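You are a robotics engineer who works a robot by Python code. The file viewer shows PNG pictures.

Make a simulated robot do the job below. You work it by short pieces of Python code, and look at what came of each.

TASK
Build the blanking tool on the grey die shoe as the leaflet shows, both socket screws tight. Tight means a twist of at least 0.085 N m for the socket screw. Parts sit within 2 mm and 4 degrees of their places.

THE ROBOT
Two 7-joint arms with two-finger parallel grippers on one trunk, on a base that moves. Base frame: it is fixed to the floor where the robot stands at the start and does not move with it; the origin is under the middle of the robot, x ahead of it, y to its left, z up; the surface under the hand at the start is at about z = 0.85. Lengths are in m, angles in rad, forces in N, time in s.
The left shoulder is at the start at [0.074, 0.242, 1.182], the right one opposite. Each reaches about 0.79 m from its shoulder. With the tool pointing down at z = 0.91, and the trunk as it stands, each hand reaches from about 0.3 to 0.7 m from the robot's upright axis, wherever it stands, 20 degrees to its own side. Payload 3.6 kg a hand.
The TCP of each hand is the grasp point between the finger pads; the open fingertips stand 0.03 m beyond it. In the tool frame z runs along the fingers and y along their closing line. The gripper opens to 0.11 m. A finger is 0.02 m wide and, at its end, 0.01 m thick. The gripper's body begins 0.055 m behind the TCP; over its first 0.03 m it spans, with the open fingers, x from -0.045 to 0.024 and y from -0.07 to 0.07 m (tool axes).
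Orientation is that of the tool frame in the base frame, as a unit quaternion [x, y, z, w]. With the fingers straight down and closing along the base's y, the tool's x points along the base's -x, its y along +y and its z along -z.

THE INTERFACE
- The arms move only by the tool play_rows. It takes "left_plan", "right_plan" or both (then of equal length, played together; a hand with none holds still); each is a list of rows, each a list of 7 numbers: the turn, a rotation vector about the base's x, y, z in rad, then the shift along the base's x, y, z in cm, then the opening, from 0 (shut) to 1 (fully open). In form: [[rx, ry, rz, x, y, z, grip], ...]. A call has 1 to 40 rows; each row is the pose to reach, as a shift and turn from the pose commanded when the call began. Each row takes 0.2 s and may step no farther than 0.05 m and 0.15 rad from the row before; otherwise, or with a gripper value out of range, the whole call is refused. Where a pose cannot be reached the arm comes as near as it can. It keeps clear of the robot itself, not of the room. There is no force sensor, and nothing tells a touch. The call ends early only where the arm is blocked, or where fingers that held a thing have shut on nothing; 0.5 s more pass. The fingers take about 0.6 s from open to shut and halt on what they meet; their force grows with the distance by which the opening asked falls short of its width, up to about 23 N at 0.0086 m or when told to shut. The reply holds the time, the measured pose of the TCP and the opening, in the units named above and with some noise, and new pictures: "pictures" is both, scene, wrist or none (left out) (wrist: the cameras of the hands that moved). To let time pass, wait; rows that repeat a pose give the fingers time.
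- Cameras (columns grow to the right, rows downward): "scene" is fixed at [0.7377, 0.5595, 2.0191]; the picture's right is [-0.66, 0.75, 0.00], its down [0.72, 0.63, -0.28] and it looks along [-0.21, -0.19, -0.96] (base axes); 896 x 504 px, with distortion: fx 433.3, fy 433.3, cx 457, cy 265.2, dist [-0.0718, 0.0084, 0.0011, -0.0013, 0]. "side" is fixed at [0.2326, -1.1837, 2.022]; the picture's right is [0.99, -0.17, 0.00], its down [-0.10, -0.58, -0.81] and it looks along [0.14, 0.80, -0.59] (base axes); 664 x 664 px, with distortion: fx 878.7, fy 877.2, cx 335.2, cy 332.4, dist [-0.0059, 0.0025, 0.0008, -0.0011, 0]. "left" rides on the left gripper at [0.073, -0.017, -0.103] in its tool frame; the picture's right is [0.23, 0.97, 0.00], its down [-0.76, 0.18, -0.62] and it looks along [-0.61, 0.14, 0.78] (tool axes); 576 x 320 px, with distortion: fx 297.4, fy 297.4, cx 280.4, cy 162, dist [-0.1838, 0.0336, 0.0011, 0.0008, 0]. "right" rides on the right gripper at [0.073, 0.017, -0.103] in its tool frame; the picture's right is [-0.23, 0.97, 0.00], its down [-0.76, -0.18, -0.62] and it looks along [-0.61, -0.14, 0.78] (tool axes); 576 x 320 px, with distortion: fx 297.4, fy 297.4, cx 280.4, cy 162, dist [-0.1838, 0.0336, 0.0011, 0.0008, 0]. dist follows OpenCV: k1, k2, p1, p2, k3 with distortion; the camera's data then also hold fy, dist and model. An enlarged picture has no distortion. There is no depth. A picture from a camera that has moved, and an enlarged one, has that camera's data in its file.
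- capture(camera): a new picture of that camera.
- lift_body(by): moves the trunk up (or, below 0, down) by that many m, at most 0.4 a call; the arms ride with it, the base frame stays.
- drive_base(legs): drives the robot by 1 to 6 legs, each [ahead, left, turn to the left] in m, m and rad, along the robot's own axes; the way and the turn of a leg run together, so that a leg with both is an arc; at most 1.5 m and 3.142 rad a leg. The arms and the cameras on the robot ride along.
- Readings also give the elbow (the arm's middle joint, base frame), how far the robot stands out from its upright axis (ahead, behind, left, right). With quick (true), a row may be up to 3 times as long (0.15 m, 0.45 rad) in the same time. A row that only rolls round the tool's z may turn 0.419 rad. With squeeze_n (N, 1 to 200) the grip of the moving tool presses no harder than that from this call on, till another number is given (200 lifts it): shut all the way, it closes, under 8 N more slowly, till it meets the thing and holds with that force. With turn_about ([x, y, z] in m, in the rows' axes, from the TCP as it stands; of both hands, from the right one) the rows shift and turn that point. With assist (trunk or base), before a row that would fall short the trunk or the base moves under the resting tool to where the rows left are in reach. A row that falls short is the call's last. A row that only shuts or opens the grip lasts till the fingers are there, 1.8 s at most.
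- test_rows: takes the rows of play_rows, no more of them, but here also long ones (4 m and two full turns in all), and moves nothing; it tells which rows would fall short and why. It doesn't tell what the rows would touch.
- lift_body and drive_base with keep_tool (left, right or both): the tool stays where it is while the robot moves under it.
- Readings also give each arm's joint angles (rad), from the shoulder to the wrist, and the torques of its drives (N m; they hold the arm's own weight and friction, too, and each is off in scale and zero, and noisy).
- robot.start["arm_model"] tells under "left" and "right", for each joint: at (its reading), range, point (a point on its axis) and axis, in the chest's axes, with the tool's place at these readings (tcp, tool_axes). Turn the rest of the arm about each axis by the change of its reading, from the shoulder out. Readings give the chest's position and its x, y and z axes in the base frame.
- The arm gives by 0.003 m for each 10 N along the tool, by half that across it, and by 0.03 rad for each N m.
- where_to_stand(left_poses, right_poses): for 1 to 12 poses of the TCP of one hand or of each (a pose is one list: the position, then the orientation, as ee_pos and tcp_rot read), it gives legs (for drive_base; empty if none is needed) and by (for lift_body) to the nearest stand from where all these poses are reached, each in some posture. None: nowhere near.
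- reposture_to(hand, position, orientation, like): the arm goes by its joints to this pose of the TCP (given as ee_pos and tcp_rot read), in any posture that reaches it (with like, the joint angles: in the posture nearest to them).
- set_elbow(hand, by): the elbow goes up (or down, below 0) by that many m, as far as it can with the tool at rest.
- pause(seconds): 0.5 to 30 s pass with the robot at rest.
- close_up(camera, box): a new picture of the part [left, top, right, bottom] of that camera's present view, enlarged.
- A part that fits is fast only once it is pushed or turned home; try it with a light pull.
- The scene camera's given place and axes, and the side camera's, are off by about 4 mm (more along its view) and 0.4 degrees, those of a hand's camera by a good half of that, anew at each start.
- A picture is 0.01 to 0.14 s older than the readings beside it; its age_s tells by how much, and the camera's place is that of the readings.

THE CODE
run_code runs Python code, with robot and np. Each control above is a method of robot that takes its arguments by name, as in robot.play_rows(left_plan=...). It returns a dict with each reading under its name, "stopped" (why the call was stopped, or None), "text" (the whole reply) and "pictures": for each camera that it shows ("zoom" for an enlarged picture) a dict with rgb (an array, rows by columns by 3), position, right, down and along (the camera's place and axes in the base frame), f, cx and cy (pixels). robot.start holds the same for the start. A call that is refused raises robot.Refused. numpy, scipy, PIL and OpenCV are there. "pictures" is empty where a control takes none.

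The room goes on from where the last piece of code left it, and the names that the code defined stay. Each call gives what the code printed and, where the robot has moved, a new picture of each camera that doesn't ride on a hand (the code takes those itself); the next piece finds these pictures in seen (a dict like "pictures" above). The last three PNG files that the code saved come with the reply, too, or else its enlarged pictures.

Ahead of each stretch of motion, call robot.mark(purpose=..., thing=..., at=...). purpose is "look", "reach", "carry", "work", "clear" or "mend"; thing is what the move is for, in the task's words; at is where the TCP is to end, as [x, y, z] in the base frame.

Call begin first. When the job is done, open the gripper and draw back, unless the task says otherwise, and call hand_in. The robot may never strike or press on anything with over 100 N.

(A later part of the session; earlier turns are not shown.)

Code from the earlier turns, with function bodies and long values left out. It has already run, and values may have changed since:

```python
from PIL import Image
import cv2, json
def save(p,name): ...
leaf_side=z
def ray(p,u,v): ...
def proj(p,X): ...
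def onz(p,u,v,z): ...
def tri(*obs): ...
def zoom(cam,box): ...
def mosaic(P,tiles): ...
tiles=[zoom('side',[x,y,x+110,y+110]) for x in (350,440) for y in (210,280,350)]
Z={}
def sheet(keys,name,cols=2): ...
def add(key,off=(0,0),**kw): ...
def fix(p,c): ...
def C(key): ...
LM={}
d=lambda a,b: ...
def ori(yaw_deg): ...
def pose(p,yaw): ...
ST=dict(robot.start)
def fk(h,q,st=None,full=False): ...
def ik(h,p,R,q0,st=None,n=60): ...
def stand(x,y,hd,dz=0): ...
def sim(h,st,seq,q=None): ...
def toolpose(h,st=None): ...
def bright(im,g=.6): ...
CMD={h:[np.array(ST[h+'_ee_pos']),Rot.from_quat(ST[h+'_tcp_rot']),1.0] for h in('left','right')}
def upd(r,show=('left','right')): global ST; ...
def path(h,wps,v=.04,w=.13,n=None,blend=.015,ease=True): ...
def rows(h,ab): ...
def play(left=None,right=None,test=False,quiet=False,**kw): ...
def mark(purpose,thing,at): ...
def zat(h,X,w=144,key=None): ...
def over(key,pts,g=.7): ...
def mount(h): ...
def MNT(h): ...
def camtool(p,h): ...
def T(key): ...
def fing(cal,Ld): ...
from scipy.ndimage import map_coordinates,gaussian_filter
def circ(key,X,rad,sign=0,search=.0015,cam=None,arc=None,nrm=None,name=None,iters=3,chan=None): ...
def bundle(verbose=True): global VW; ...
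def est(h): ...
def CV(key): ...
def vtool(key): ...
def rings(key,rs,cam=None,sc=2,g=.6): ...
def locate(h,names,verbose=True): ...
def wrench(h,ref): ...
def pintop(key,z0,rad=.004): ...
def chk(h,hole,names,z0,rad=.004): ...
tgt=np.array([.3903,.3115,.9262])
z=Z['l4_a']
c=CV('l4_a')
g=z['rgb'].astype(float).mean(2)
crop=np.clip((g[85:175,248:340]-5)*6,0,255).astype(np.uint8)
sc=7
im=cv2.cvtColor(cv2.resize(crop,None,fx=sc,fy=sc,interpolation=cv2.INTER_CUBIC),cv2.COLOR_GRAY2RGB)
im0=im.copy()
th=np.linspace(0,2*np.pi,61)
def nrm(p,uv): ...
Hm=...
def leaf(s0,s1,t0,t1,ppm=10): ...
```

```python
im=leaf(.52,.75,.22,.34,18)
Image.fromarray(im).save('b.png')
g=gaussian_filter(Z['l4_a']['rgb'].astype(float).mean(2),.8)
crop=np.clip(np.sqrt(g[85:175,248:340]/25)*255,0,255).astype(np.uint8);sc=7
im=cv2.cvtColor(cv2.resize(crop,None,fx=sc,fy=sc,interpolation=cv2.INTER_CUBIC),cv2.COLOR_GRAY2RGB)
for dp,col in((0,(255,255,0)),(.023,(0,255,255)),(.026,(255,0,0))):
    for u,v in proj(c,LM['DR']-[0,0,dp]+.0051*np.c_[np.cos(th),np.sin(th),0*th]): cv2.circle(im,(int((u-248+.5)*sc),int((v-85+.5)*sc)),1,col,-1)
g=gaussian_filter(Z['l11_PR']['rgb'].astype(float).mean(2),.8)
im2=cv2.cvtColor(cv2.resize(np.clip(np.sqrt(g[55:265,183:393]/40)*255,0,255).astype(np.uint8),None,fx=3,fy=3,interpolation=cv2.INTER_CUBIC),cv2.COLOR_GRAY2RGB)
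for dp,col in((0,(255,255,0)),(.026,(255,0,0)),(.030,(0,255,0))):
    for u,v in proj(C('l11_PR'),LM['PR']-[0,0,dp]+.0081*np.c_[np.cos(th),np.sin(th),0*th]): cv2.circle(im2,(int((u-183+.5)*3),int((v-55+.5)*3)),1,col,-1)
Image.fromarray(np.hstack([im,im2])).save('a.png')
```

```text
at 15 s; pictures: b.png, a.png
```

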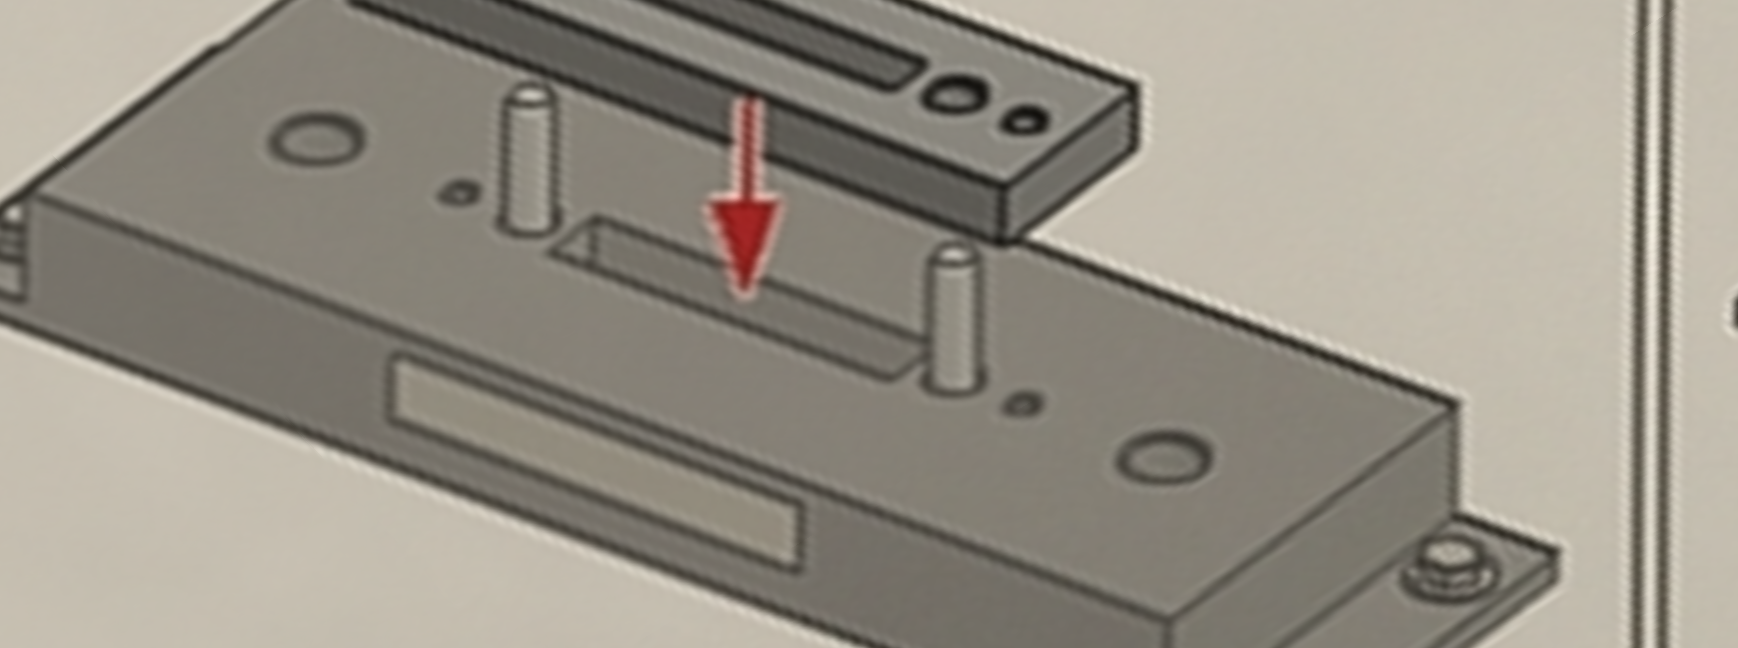

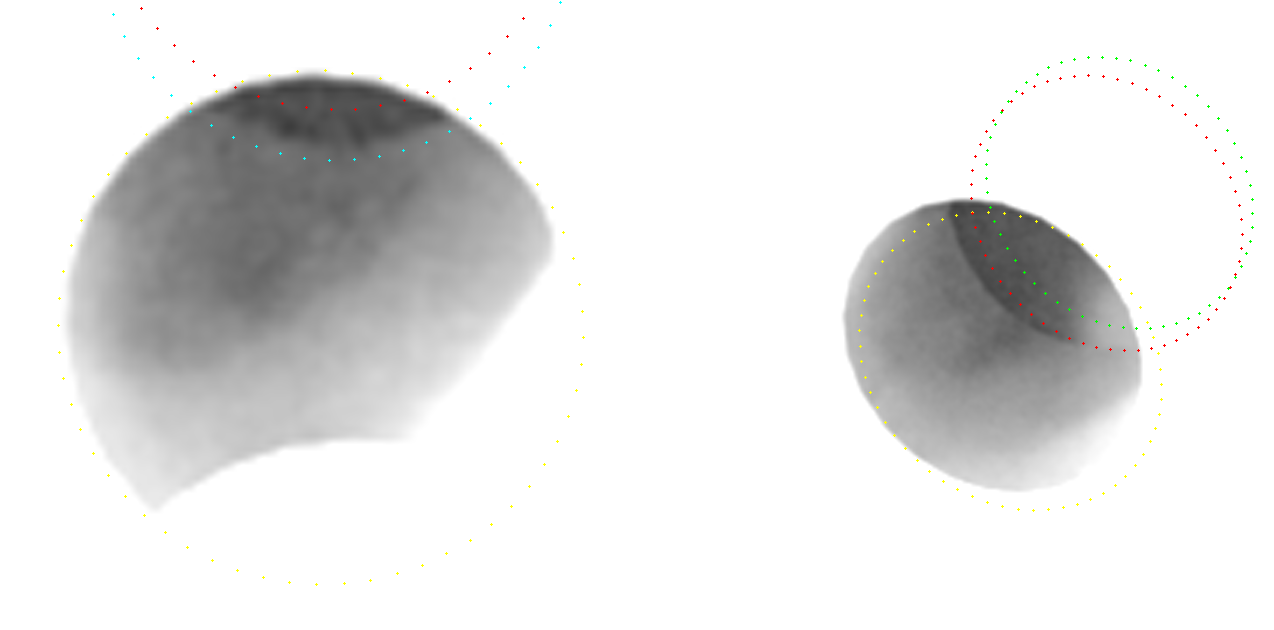

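```python
tgt=np.array([.3902,.3115,.9165]);mark('work','dowel pin',tgt)
play(left=path('left',[(tgt,None,0)],n=3));P,R=chk('left','DR',['PR','DL','SL'],.0144)
mark('clear','dowel pin',[.3902,.3115,.921])
play(left=[(np.array([.3902,.3115,.9195]),ori(0),.2),(np.array([.3902,.3115,.921]),ori(0),.22)])
tgt=np.r_[LM['dowL'][:2],.9225];mark('reach','second dowel pin',tgt)
play(left=path('left',[([.3902,.3115,.965],None,.22),(np.r_[tgt[:2],.972],None,.22),(tgt+[0,0,.024],None,.22)],v=.03,blend=.01));P,R=est('left')
zat('left',LM['dowL'],144,'l5_a');print(pintop('l5_a',P[2]-LM['dowL'][2]))
zat('side',LM['DR']+[0,0,.02],110,'s_5');zat('scene',LM['DR']+[0,0,.02],150,'c_5')
sheet([over('l5_a',['dowL']),over('s_5',[LM['DR']+[0,0,.03]])[172:492,44:620],over('c_5',[LM['DR']+[0,0,.03]])[93:413,160:736]],'a.png')
```

```text
t=15.5 left pos [0.3905 0.3113 0.9216] err mm [ 0.3 -0.2  5.1] rot err mrad [2. 0. 0.] open 0.0086 
   q [1.196, 1.215, -1.213, 2.171, 1.953, -1.892, 1.532] tau [6.97, 3.53, 2.94, -0.09, -0.22, 0.04, 0.0]
 located [0.3905 0.3112 0.9227] vs cmd mm [ 0.33 -0.32  6.25] vs reading [ 0.1 -0.1  0.6 -0.2 -0.   0.5] rot [1.9 0.3 2.7] res 0.4
 force exerted ~ [ 0.7  0.4 -9.7]
 tip-hole mm [  0.327   -0.1667 -28.3443]
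 top in tool (array([-0.0002, -0.0001,  0.0144]), np.float64(8.0), 0.03)
a.png cell 576 320
t=16.4 left pos [0.3895 0.3127 0.9234] err mm [-0.7  1.2  2.4] rot err mrad [0. 0. 0.] open 0.0235 
   q [1.197, 1.216, -1.213, 2.176, 1.958, -1.895, 1.536] tau [10.33, 4.71, 6.01, 1.01, 0.14, -0.04, -0.01]
t=19.0 left pos [0.4398 0.1117 0.9466] err mm [-1.4  0.1  0.1] rot err mrad [2. 0. 0.] open 0.0235 
   q [1.424, 0.552, -1.365, 1.922, 2.07, -2.103, 2.047] tau [14.52, 0.54, 6.62, 1.23, -0.07, 0.03, 0.03]
 est [0.4399 0.1109 0.9462] vs cmd mm [-1.3 -0.8 -0.3] fk [-1.8 -2.6  1. ] rot [1.8 0.8 0.5]
(array([-0.0012,  0.0015,  0.0389]), np.float64(7.96), 0.017)
a.png cell 576 320
at 19 s; pictures: scene, side, a.png
```

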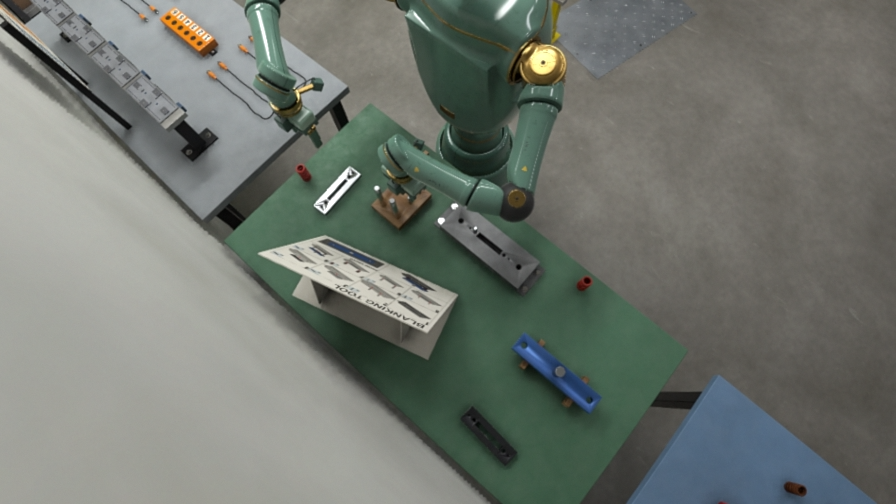

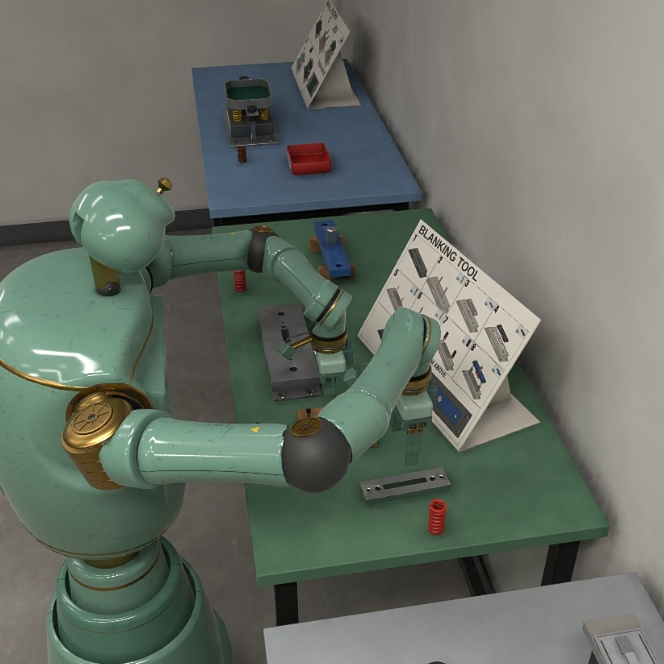

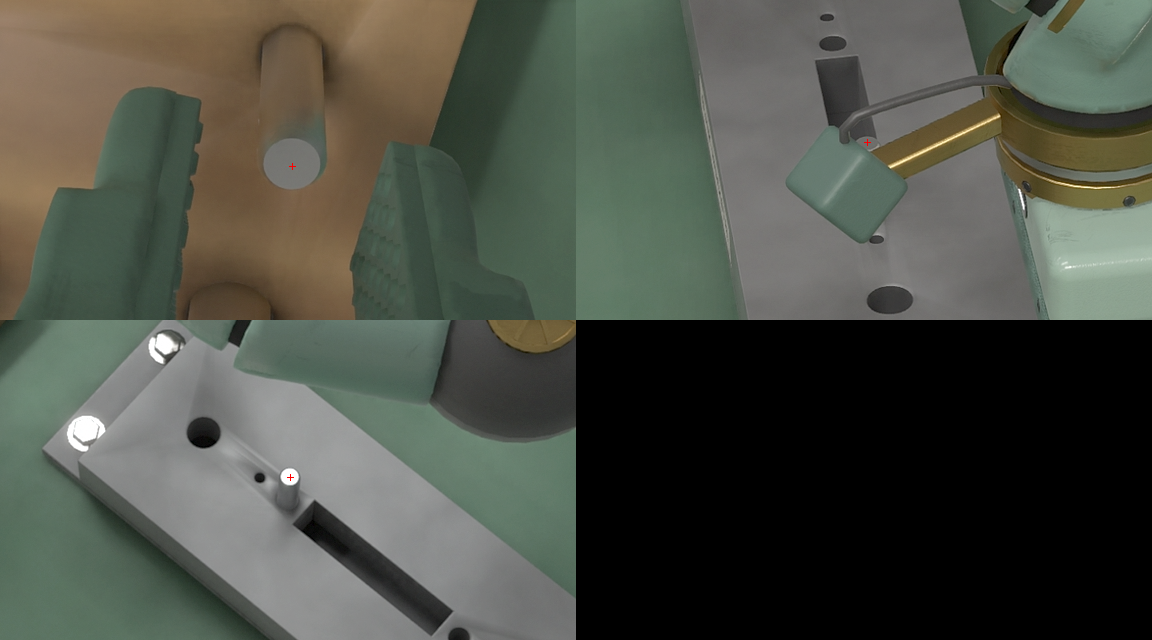

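```python
tgt=np.r_[LM['dowL'][:2],.9222]+[.0005,.0009,0];mark('reach','second dowel pin',tgt)
play(left=path('left',[(tgt,None,.2)],v=.02)+[(tgt,ori(0),0)]);P,R=est('left')
zat('left',LM['dowL'],144,'l6_a');z0=P[2]-LM['dowL'][2];print(pintop('l6_a',z0))
assert .007<ST['left_opening']<.0105
p0=CMD['left'][0];tgt=np.r_[LM['DL'][:2],.954]
mark('carry','second dowel pin',tgt)
play(left=path('left',[(np.r_[p0[:2],1.0],None,0),(np.r_[tgt[:2],1.0],None,0),(tgt,None,0)],v=.03,blend=.012))
P,R=locate('left',['PL','SL','SR','PR']);ref=ST
zat('left',P+R.apply([0,0,.055]),110,'l7_a');zat('side',LM['DL']+[0,0,.025],110,'s_t')
TIP=np.array([0,0,z0+.055]);print('tip-hole',(P+R.apply(TIP)-LM['DL'])*1000)
Image.fromarray(rings('l7_a',[(TIP,.004),(TIP-[0,0,.003],.005),([0,0,z0],.004)],T('l7_a'))).save('a.png');Image.fromarray(over('s_t',['DL',P+R.apply(TIP)])).save('b.png')
```

```text
t=20.4 left pos [0.4409 0.1123 0.9235] err mm [-0.8 -0.2  1.3] rot err mrad [2. 2. 0.] open 0.0086 
   q [1.368, 0.555, -1.367, 1.906, 1.997, -2.072, 2.005] tau [14.85, 0.42, 6.19, 1.45, 0.06, -0.07, 0.05]
 est [0.4405 0.1123 0.9236] vs cmd mm [-1.1 -0.2  1.4] fk [-1.1 -1.1  2.7] rot [1.5 2.3 0.9]
(array([ 0.0004, -0.0002,  0.0163]), np.float64(7.94), 0.029)
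t=24.2 left pos [0.389  0.4162 0.9547] err mm [-0.6  0.8  0.7] rot err mrad [0. 2. 0.] open 0.0086 
   q [1.236, 1.459, -1.178, 2.047, 2.065, -1.838, 1.159] tau [8.49, 6.06, 6.32, 0.35, -0.05, 0.02, 0.0]
 located [0.3888 0.4156 0.9554] vs cmd mm [-0.75  0.27  1.44] vs reading [-0.1 -0.   0.3 -0.8  0.   1.2] rot [0.  1.4 1.1] res 0.6
tip-hole [-0.8449  0.2683  5.6587]
at 24 s; pictures: scene, side, a.png, b.png
```

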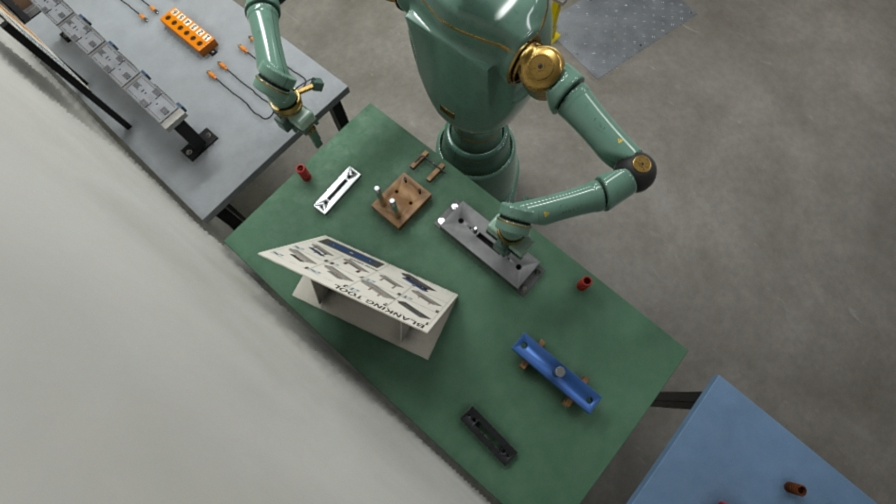

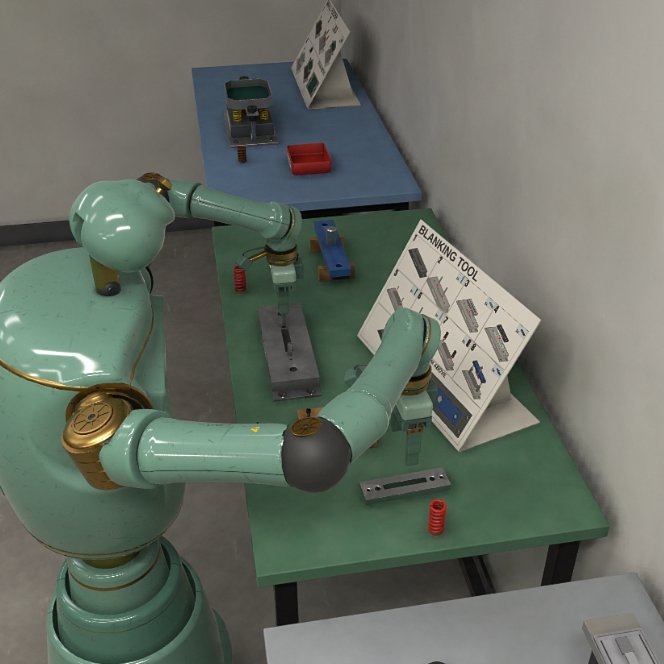

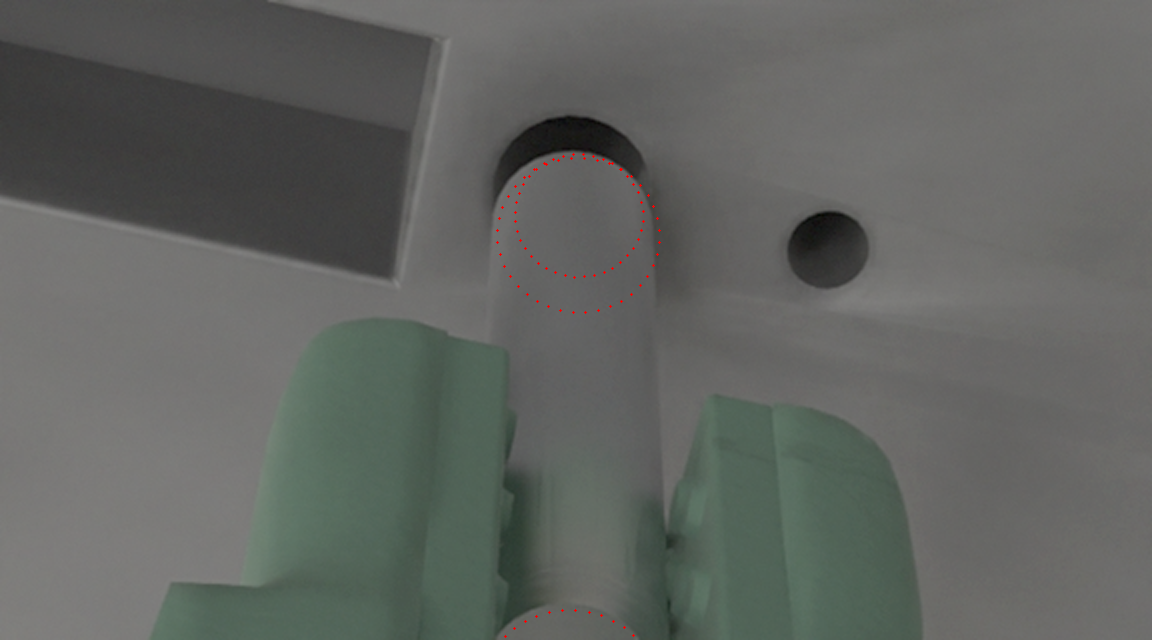

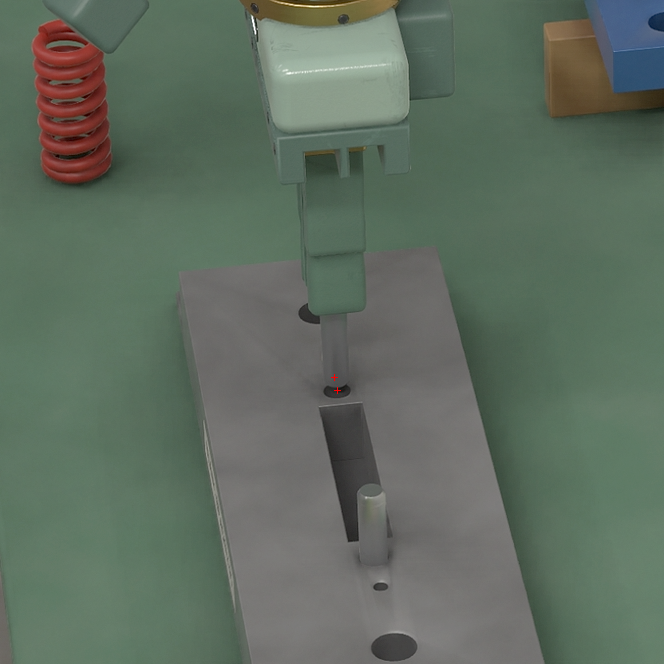

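```python
TIP=np.array([.0003,-.0003,z0+.055])
xy=CMD['left'][0][:2]+[.0011,0];tgt=np.r_[xy,.918];mark('work','second dowel pin',tgt)
play(left=[(np.r_[xy,zz],ori(0),0) for zz in(.952,.950,.946,.940)]);P,R=chk('left','DL',['PL','SL','SR','PR'],z0)
X,_,_=pintop('l_t',z0)
if abs(X[0])<.001 and P[2]<.944:
    play(left=path('left',[(tgt,None,0)],n=5));P,R=chk('left','DL',['PL','SR','PR'],z0)
```

```text
t=25.4 left pos [0.3906 0.4159 0.9414] err mm [-0.1  0.5  1.4] rot err mrad [-2.  8.  0.] open 0.0086 
   q [1.208, 1.449, -1.189, 2.03, 2.028, -1.798, 1.134] tau [8.63, 6.22, 6.78, -0.27, -0.67, -0.06, -0.06]
 located [0.3898 0.4158 0.9423] vs cmd mm [-0.82  0.48  2.28] vs reading [-0.3 -0.7  0.3 -0.9  0.   1. ] rot [-2.4  8.   1.7] res 0.7
 force exerted ~ [ 2.8  1.8 -1.2]
 tip-hole mm [-0.5856  0.0045 -7.5055]
 top in tool (array([ 0.0003, -0.0002,  0.0163]), np.float64(7.94), 0.036)
a.png cell 576 320
t=26.6 left pos [0.3898 0.4153 0.9253] err mm [-0.9 -0.1  7.3] rot err mrad [4. 2. 0.] open 0.0086 
   q [1.171, 1.438, -1.203, 2.021, 1.965, -1.738, 1.114] tau [4.52, 3.55, 3.05, -0.5, -0.31, 0.42, 0.05]
 located [0.3899 0.4152 0.9259] vs cmd mm [-0.75 -0.12  7.86] vs reading [-0.3 -0.3  0.5 -1.3  0.   2. ] rot [1.7 2.4 2.2] res 0.6
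 force exerted ~ [  4.1  -0.9 -15.3]
 tip-hole mm [ -0.1246  -0.2965 -23.9251]
 top in tool (array([ 0.0003, -0.0002,  0.0163]), np.float64(7.9), 0.033)
a.png cell 576 320
at 27 s; pictures: scene, side, a.png
```

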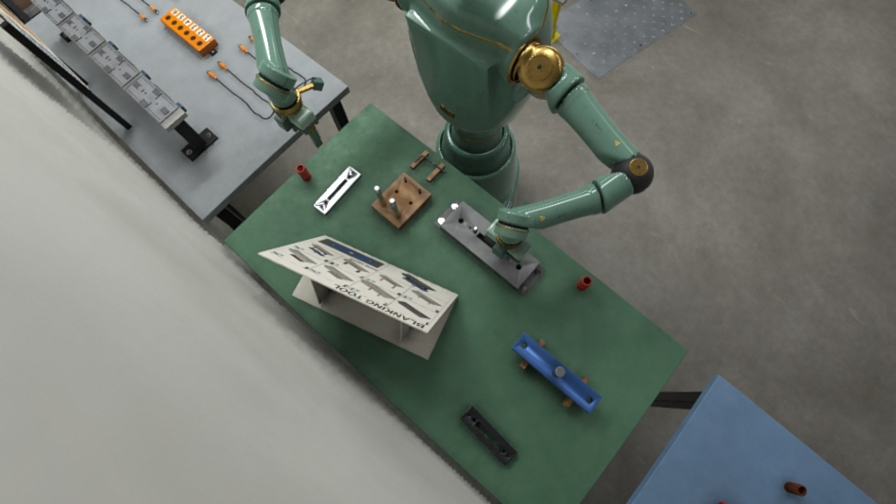

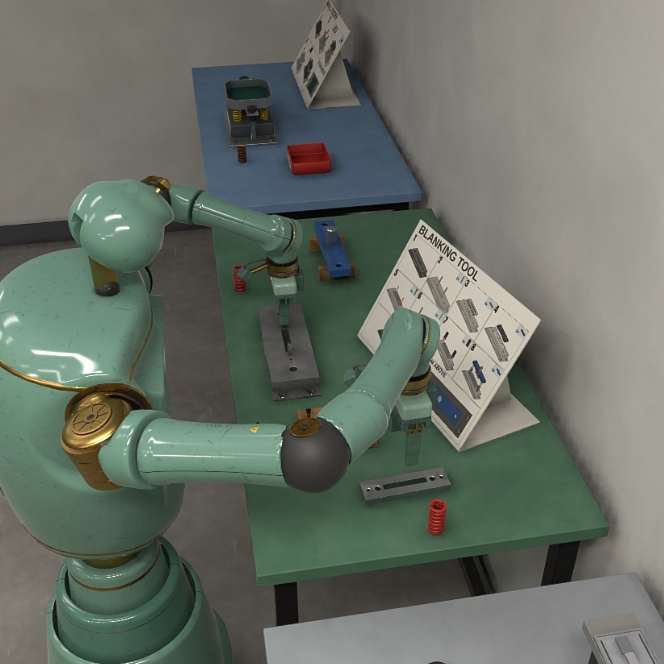

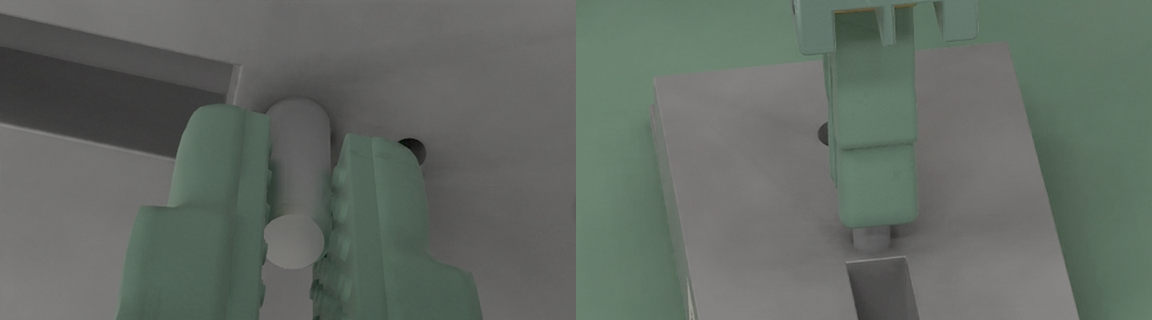

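```python
xy=LM['DL'][:2]
mark('clear','second dowel pin',np.r_[xy,.924])
play(left=[(np.r_[xy,.922],ori(0),.2),(np.r_[xy,.924],ori(0),.22)],quiet=True)
diec=(LM['dD1']+LM['dD2']+LM['dS1']+LM['dS2'])/4;dieyaw=np.degrees(np.arctan2(*(LM['dS2']-LM['dS1'])[[1,0]]));print(diec,dieyaw)
tgt=np.r_[diec[:2],.915];mark('reach','die plate',tgt)
pl=path('left',[(np.r_[xy,.965],None,.3),([.40,.41,1.05],ori(-60),.6)],v=.03)
pr=path('right',[(np.r_[diec[:2],.97],ori(dieyaw),.6),(tgt,None,.6)],n=len(pl))
play(pl,pr);P,R=est('right')
zat('right',LM['dD1'],130,'r2_a');zat('right',LM['dD2'],130,'r2_b');p=robot.capture(camera='right')['pictures']['right']
zat('side',(LM['DR']+LM['DL'])/2+[0,0,.02],110,'s_6')
sheet([over('r2_a',['dD1','dS1']),over('r2_b',['dD2','dS2']),p['rgb'],over('s_6',[LM['DR']+[0,0,.03],LM['DL']+[0,0,.03]])[172:492,44:620]],'a.png')
```

```text
[ 0.5493 -0.0862  0.8599] 3.8123193875976495
t=30.5 left pos [0.4003 0.4126 1.0511] err mm [0.3 2.6 1.1] rot err mrad [ 1.7 -1.  -0. ] open 0.0647 
   q [1.384, 1.398, -1.0, 2.007, 2.445, -2.278, 0.375] tau [9.23, 4.42, 6.1, -0.54, 0.04, -0.11, 0.0]
t=30.5 right pos [ 0.5483 -0.0866  0.9133] err mm [-1.  -0.4 -1.7] rot err mrad [-1.9 -4.1 -2.5] open 0.0656 
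   q [1.691, 0.316, -1.784, 1.346, 2.066, -1.609, 1.447] tau [18.54, -0.3, 6.87, -0.09, 0.06, 0.07, 0.05]
 est [ 0.5487 -0.0865  0.9132] vs cmd mm [-0.6 -0.3 -1.8] fk [0.7 0.4 0.1] rot [-1.7 -4.7 -2.9]
a.png cell 576 320
at 31 s; pictures: scene, side, a.png
```

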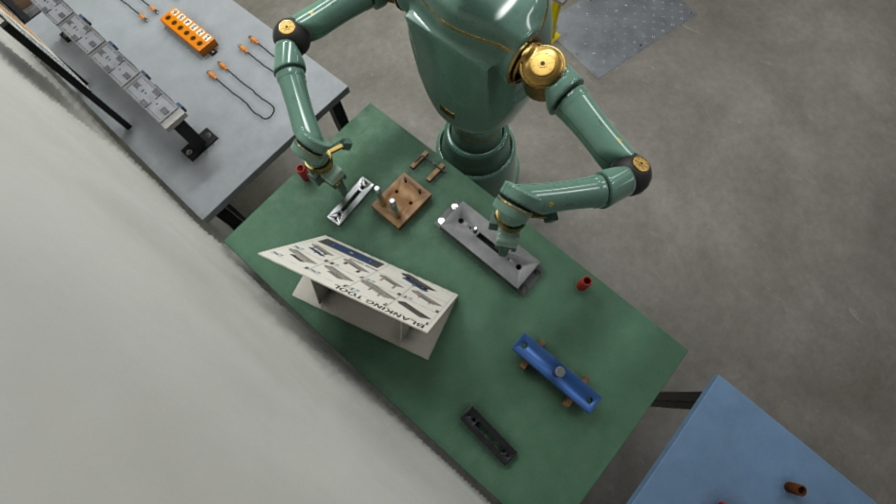

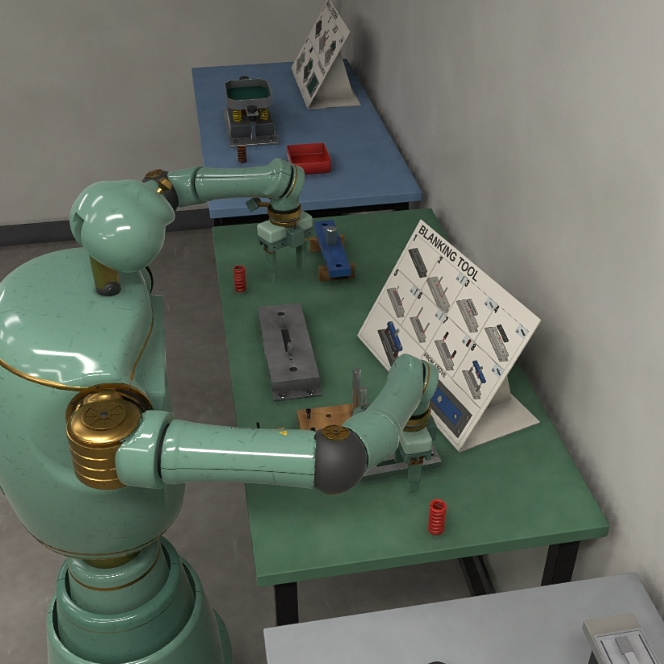

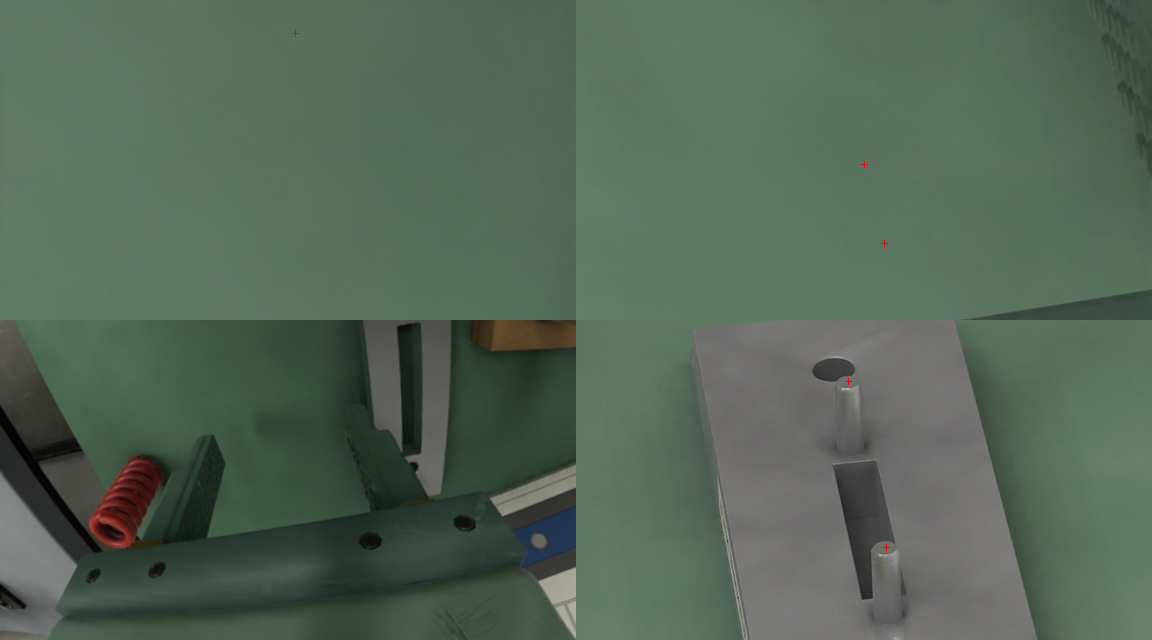

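```python
Z['c_die2']=zoom('scene',[280,158,430,242]);Z['r2_c']=zoom('right',[250,0,576,181]);Z['s_die2']=zoom('side',[340,410,450,520])
save(Z['c_die2'],'a.png');sheet(['r2_c',Z['s_die2']['rgb'][172:492]],'b.png')
df=np.abs(cv2.GaussianBlur(seen['scene']['rgb'],(3,3),0).astype(int)-cv2.GaussianBlur(robot.start['pictures']['scene']['rgb'],(3,3),0)).max(2)
Image.fromarray(np.clip(df*4,0,255).astype(np.uint8)).save('c.png')
```

```text
b.png cell 664 320
at 31 s; pictures: a.png, b.png, c.png
```

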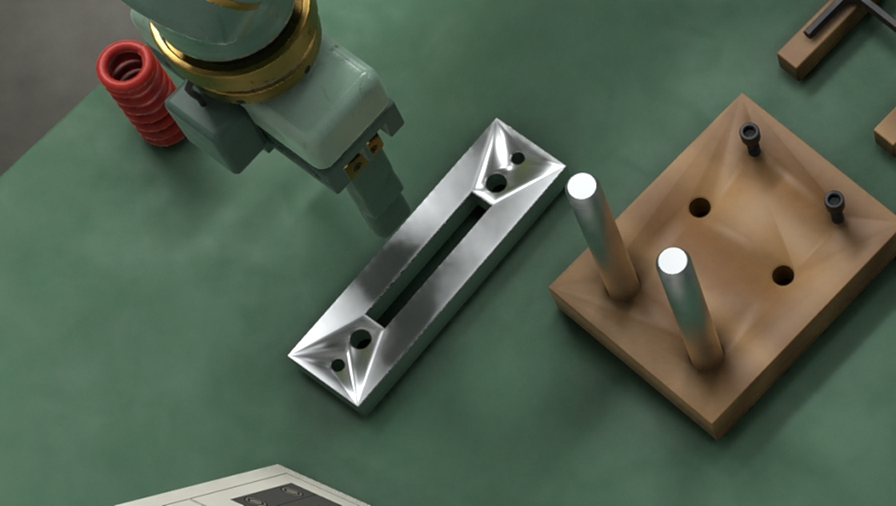

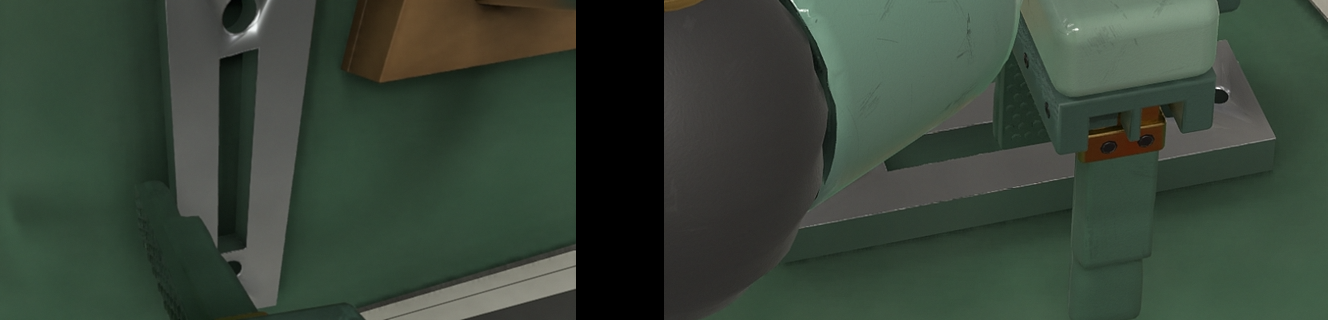

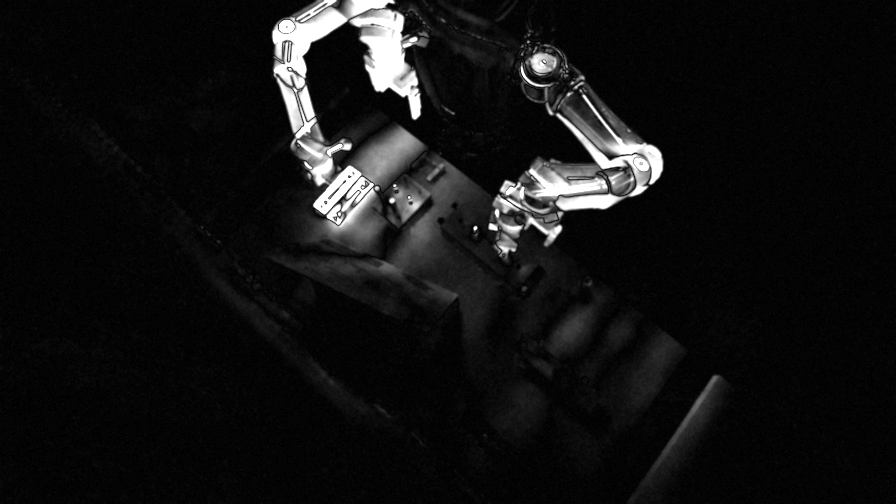

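```python
zd=LM['dD1'][2];E={}
for n,uv,rd in(('S1',(518,158),.0033),('D1',(496,182),.00525),('D2',(360,339),.00525),('S2',(338,365),.0033)):
    X=onz(C('c_die2'),*uv,zd);E[n]=circ('c_die2',X,rd,1,search=.001)[0];print(n,X,E[n])
diec=sum(E.values())/4;dieyaw=np.degrees(np.arctan2(*(E['S2']+E['D2']-E['S1']-E['D1'])[[1,0]]));print(diec,dieyaw)
print('pillar in tool',ori(dieyaw).inv().apply(LM['pilR']-np.r_[diec[:2],.8785]))
print('rack corner in tool',ori(dieyaw).inv().apply(LM['kRF']-np.r_[diec[:2],.8785]))
cs=[onz(C('c_die2'),*uv,zd) for uv in((497,118),(566,166),(358,406),(288,356))];print([np.linalg.norm(cs[i]-cs[i-1]) for i in range(4)])
top=onz(C('s_die'),96,361,zd)
for zz in(.845,.846,.847,.848): print(zz,proj(C('s_die'),np.r_[top[:2],zz]))
```

```text
S1 [ 0.4791 -0.036   0.8599] [ 0.4793 -0.0362  0.8599]
D1 [ 0.4958 -0.035   0.8599] [ 0.4962 -0.0347  0.8599]
D2 [ 0.6    -0.0258  0.8599] [ 0.5999 -0.0258  0.8599]
S2 [ 0.6168 -0.0241  0.8599] [ 0.6169 -0.0243  0.8599]
[ 0.5481 -0.0303  0.8599] 4.913130956714333
pillar in tool [ 0.0439  0.0902 -0.0983]
rack corner in tool [0.0215 0.0617 0.0091]
[np.float64(0.1599158107156029), np.float64(0.04505641400080111), np.float64(0.15948747209545985), np.float64(0.04489924054678368)]
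0.845 [ 95.0919 395.9068]
0.846 [ 95.1526 393.5721]
0.847 [ 95.2134 391.2356]
0.848 [ 95.2742 388.8974]
at 31 s; pictures: none, as the robot has not moved
```

```python
TZ=.8463
tgt=np.r_[diec[:2],.897];mark('reach','die plate',tgt)
play(right=path('right',[(np.r_[diec[:2],.912],ori(dieyaw),.58),(tgt,None,.58)],v=.025,blend=.006));P,R=est('right')
zat('right',E['D1'],130,'r3_a');zat('right',E['D2'],130,'r3_b');p=robot.capture(camera='right')['pictures']['right']
sheet([over('r3_a',[E['D1'],E['S1']]),over('r3_b',[E['D2'],E['S2']]),p['rgb']],'a.png')
```

```text
t=32.0 right pos [ 0.5464 -0.0285  0.8977] err mm [-1.7  1.8  0.7] rot err mrad [-2.  -0.1  0.3] open 0.0656 
   q [1.648, 0.148, -1.78, 1.206, 2.056, -1.6, 1.457] tau [18.86, 0.39, 6.45, -0.16, 0.05, 0.09, 0.03]
 est [ 0.5467 -0.0288  0.8973] vs cmd mm [-1.4  1.5  0.3] fk [-0.5  2.   2. ] rot [-2.8 -0.1 -1.6]
a.png cell 576 320
at 32 s; pictures: scene, side, a.png
```

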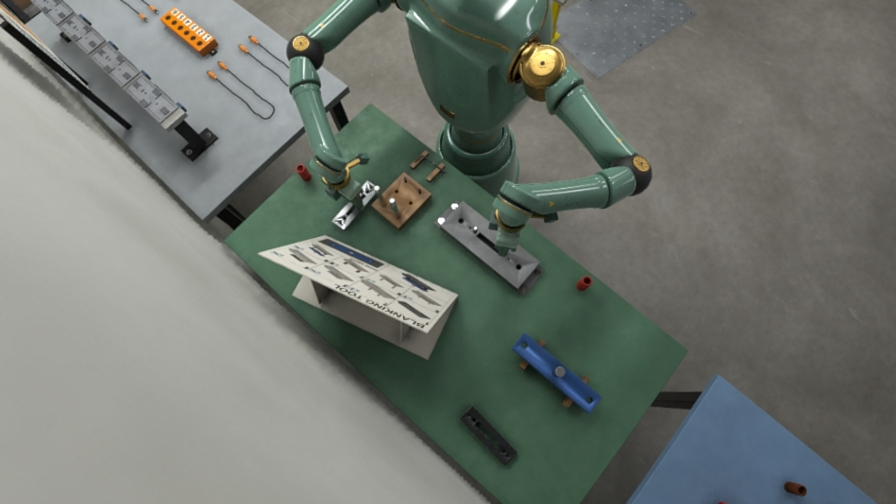

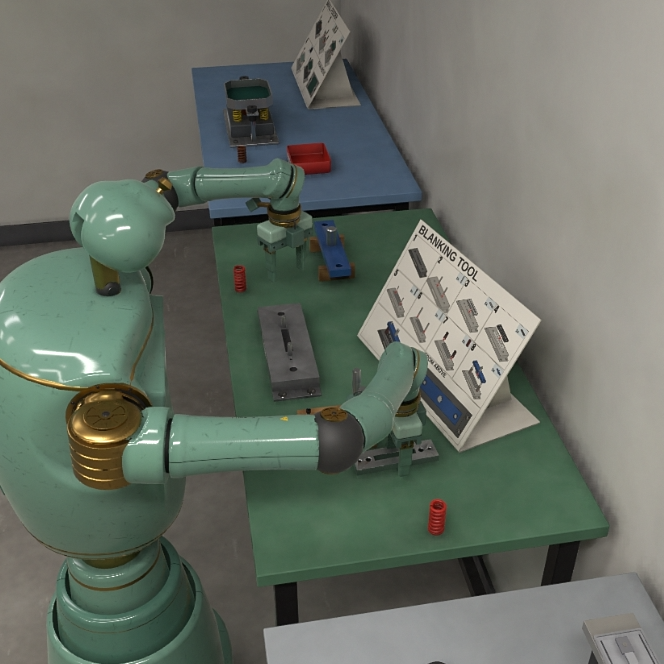

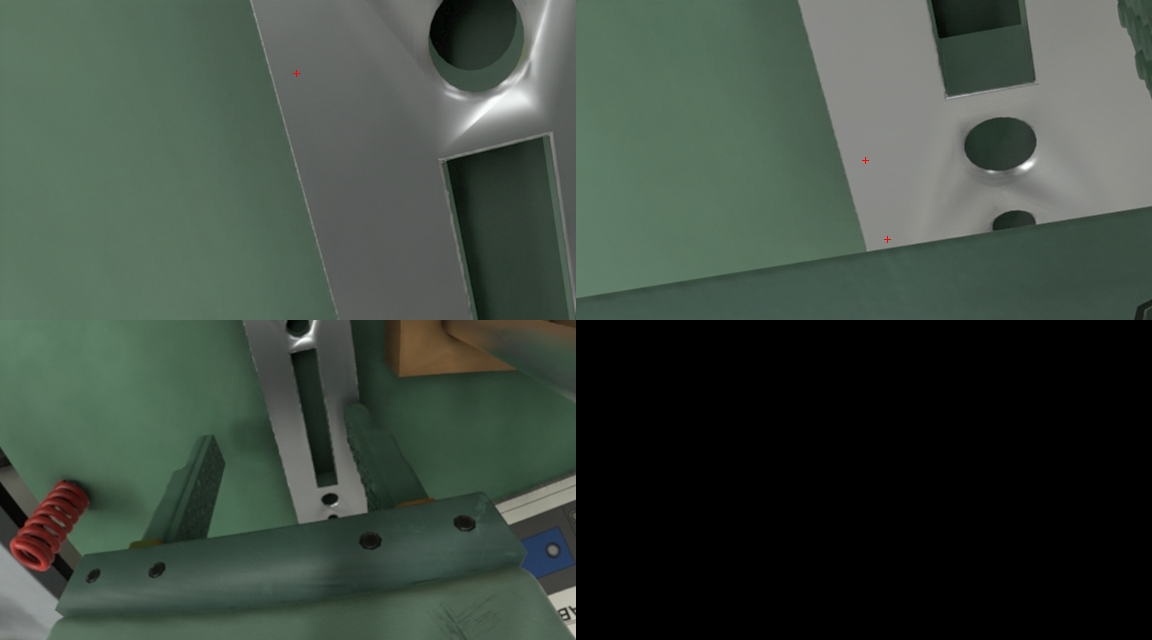

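```python
import time
def dieholes(k1,k2,X1,X2):
    a=circ(k1,X1,.00525,1,search=.0012,arc=(-100,100));b=circ(k2,X2,.00525,1,search=.0012);print(a,b);return a[0],b[0]
X1,X2=dieholes('r3_a','r3_b',onz(C('r3_a'),476,40,zd),onz(C('r3_b'),1000-576,144,zd))
time.sleep(3)
zat('right',X1,130,'r3_a');zat('right',X2,130,'r3_b');X1,X2=dieholes('r3_a','r3_b',X1,X2)
Z['c_die3']=zoom('scene',[280,158,430,242]);Z['s_die3']=zoom('side',[335,385,445,495])
diec=(X1+X2)/2;dieyaw=np.degrees(np.arctan2(*(X2-X1)[[1,0]]));print(diec,dieyaw)
print('pillar in tool',ori(dieyaw).inv().apply(LM['pilR']-np.r_[diec[:2],.8785]))
print('rack corner in tool',ori(dieyaw).inv().apply(LM['kRF']-np.r_[diec[:2],.8785]))
Image.fromarray(over('c_die3',[X1,X2,'pilR','pilL'])).save('a.png');Image.fromarray(over('s_die3',[X1,X2,'pilR'])).save('b.png')
```

```text
(array([ 0.4959, -0.0146,  0.8599]), np.float64(10.47), 0.018) (array([ 0.5996, -0.0061,  0.8599]), np.float64(10.49), 0.027)
(array([ 0.4959, -0.0146,  0.8599]), np.float64(10.46), 0.016) (array([ 0.5996, -0.0061,  0.8599]), np.float64(10.47), 0.029)
[ 0.5477 -0.0104  0.8599] 4.651152207568346
pillar in tool [ 0.0456  0.0702 -0.0983]
rack corner in tool [0.023  0.0417 0.0091]
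at 32 s; pictures: a.png, b.png
```

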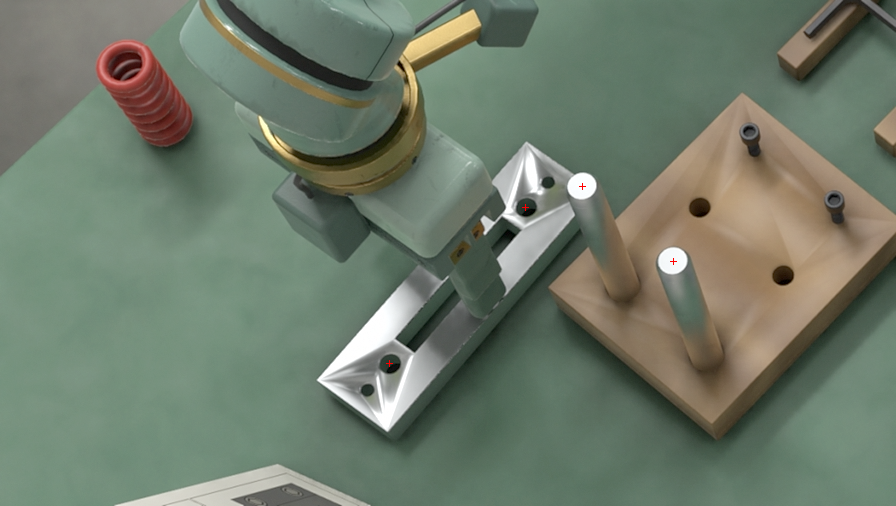

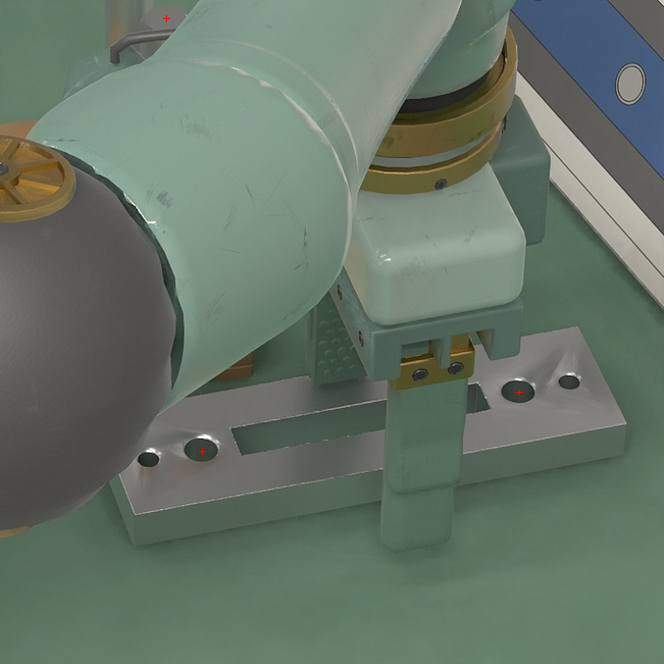

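```python
xy=diec[:2]+[.0012,-.0005];tgt=np.r_[xy,.8785];mark('reach','die plate',tgt)
play(right=path('right',[(np.r_[xy,.895],ori(dieyaw),.56)],n=3));P,R=est('right')
zat('right',X1,130,'r4_a');zat('right',X2,130,'r4_b');Y1,Y2=dieholes('r4_a','r4_b',X1,X2)
q=circ('r4_b',X2,.00525,1,search=.0012)
sheet([over('r4_a',[X1]),over('r4_b',[X2])],'a.png')
if q[2]<.06 and abs(q[1]-10.5)<.2 and np.linalg.norm(Y2-X2)<.002:
    play(right=path('right',[(tgt,None,.54)],n=3)+[(tgt,ori(dieyaw),0)]);P,R=est('right')
    p=robot.capture(camera='right')['pictures']['right'];save(p,'b.png')
```

```text
t=33.7 right pos [ 0.5475 -0.0108  0.8952] err mm [-1.4  0.1  0.2] rot err mrad [-1.9 -2.1  2.9] open 0.0627 
   q [1.637, 0.087, -1.775, 1.14, 2.058, -1.606, 1.456] tau [19.25, 0.37, 6.21, -0.25, 0.15, 0.0, 0.02]
 est [ 0.5483 -0.0105  0.8955] vs cmd mm [-0.6  0.3  0.5] fk [0.2 1.  1.9] rot [-2.6 -1.6  2.4]
(array([ 0.4966, -0.0143,  0.8599]), np.float64(10.54), 0.017) (array([ 0.6012, -0.0057,  0.8599]), np.float64(10.57), 0.027)
a.png cell 576 320
t=35.6 right pos [ 0.5477 -0.01    0.8801] err mm [-1.2  0.9  1.6] rot err mrad [0.  0.  0.9] open 0.0459 
   q [1.606, 0.084, -1.778, 1.121, 2.028, -1.581, 1.436] tau [18.44, 0.1, 5.92, 0.03, -0.09, 0.2, 0.08]
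 est [ 0.5485 -0.0109  0.8801] vs cmd mm [-0.4 -0.1  1.6] fk [ 0.3 -0.5  3.1] rot [-0.7 -0.1 -0. ]
at 36 s; pictures: scene, side, a.png, b.png
```

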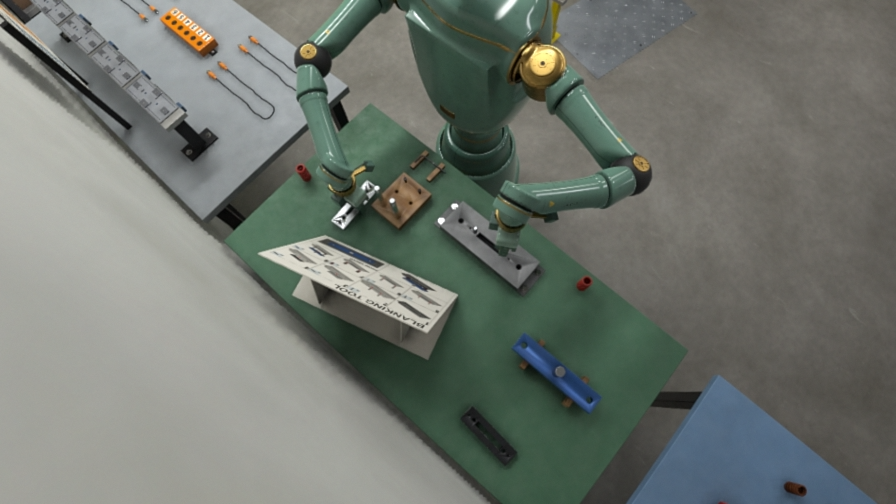

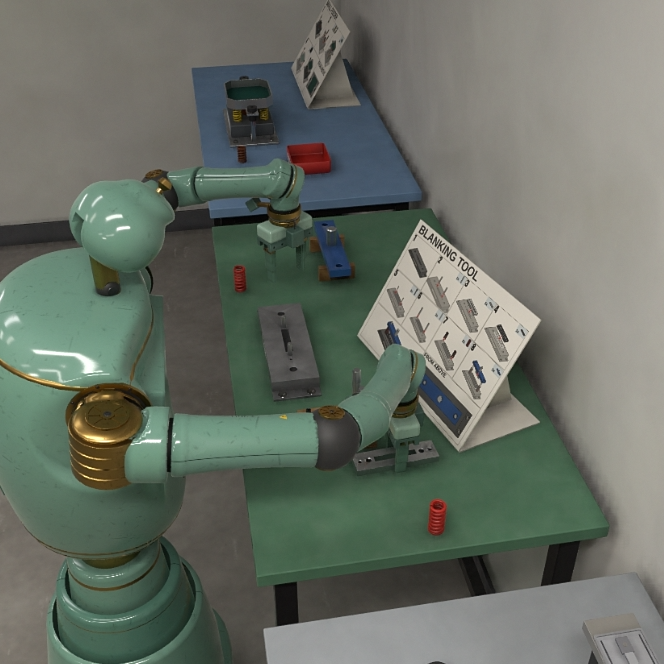

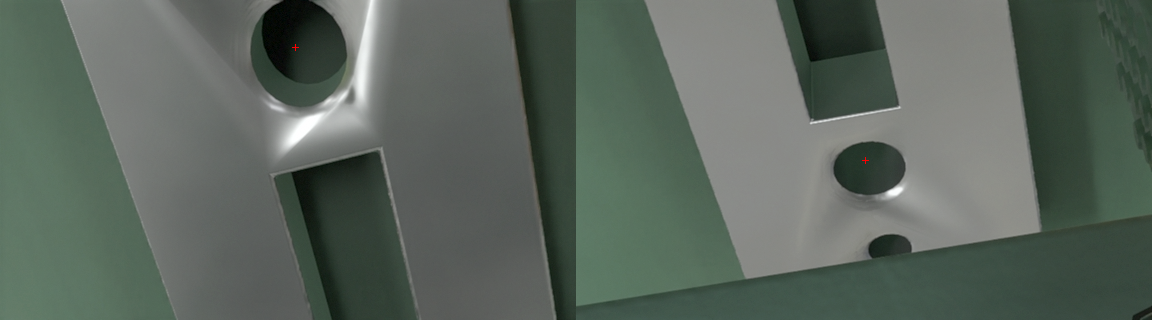

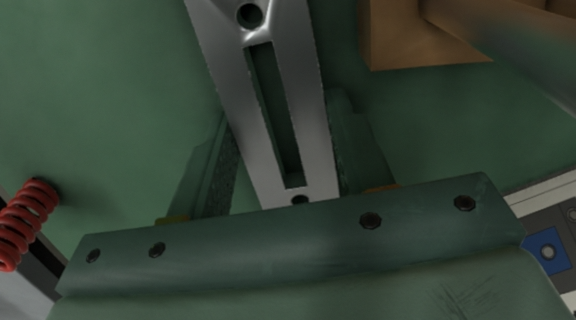

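```python
def inhand(h,z0,tag,x0=0.,show=True):
    P,R=toolpose(h);k=h[0]+tag
    zat(h,P+R.apply([.052+x0,0,z0]),130,k+'_a');zat(h,P+R.apply([-.047+x0,0,z0]),110,k+'_b')
    a=circ(k+'_a',[.052+x0,0,z0],.00525,1,search=.0015,cam=T(k+'_a'));b=circ(k+'_b',a[0]-[.104,0,0],.00525,1,search=.0012,cam=T(k+'_b'),arc=(-85,85))
    print(a,b)
    if show: sheet([rings(k+'_a',[(a[0],.00525)],T(k+'_a'),1),rings(k+'_b',[(a[0]-[.104,0,0],.00525)],T(k+'_b'),1)],'a.png')
    return a[0],b[0]
zdie=P[2]-zd;inhand('right',zdie,'5')
p0=CMD['right'][0];tgt=np.array([.37,-.04,1.02]);mark('carry','die plate',tgt)
pr=path('right',[(p0+[0,-.002,.03],None,0),(p0+[-.01,-.04,.145],None,0),(tgt,ori(100),0)],v=.03,w=.12)
r=play(right=pr,test=True)
if 'every row' in r['text']:
    play(right=pr);est('right');inhand('right',zdie,'6')
```

```text
(array([ 0.0523, -0.0004,  0.0202]), np.float64(11.36), 0.139) (array([-0.052 , -0.0009,  0.0202]), np.float64(10.59), 0.038)
a.png cell 576 320
21 rows: every row is in reach
t=40.3 right pos [ 0.3692 -0.0403  1.0216] err mm [-0.8 -0.3  1.6] rot err mrad [ 1.5 -1.3  2.4] open 0.0459 
   q [1.737, 0.377, -1.484, 2.065, 2.295, -2.018, 0.614] tau [16.67, 0.02, 8.83, -0.52, 0.04, 0.07, 0.02]
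 est [ 0.3699 -0.0399  1.0213] vs cmd mm [-0.1  0.1  1.3] fk [ 0.4 -1.   1.9] rot [ 1.7 -1.9  1.6]
(array([ 0.0528, -0.0012,  0.0202]), np.float64(11.33), 0.1) (array([-0.052 , -0.0008,  0.0202]), np.float64(10.85), 0.063)
a.png cell 576 320
at 40 s; pictures: scene, side, a.png
```

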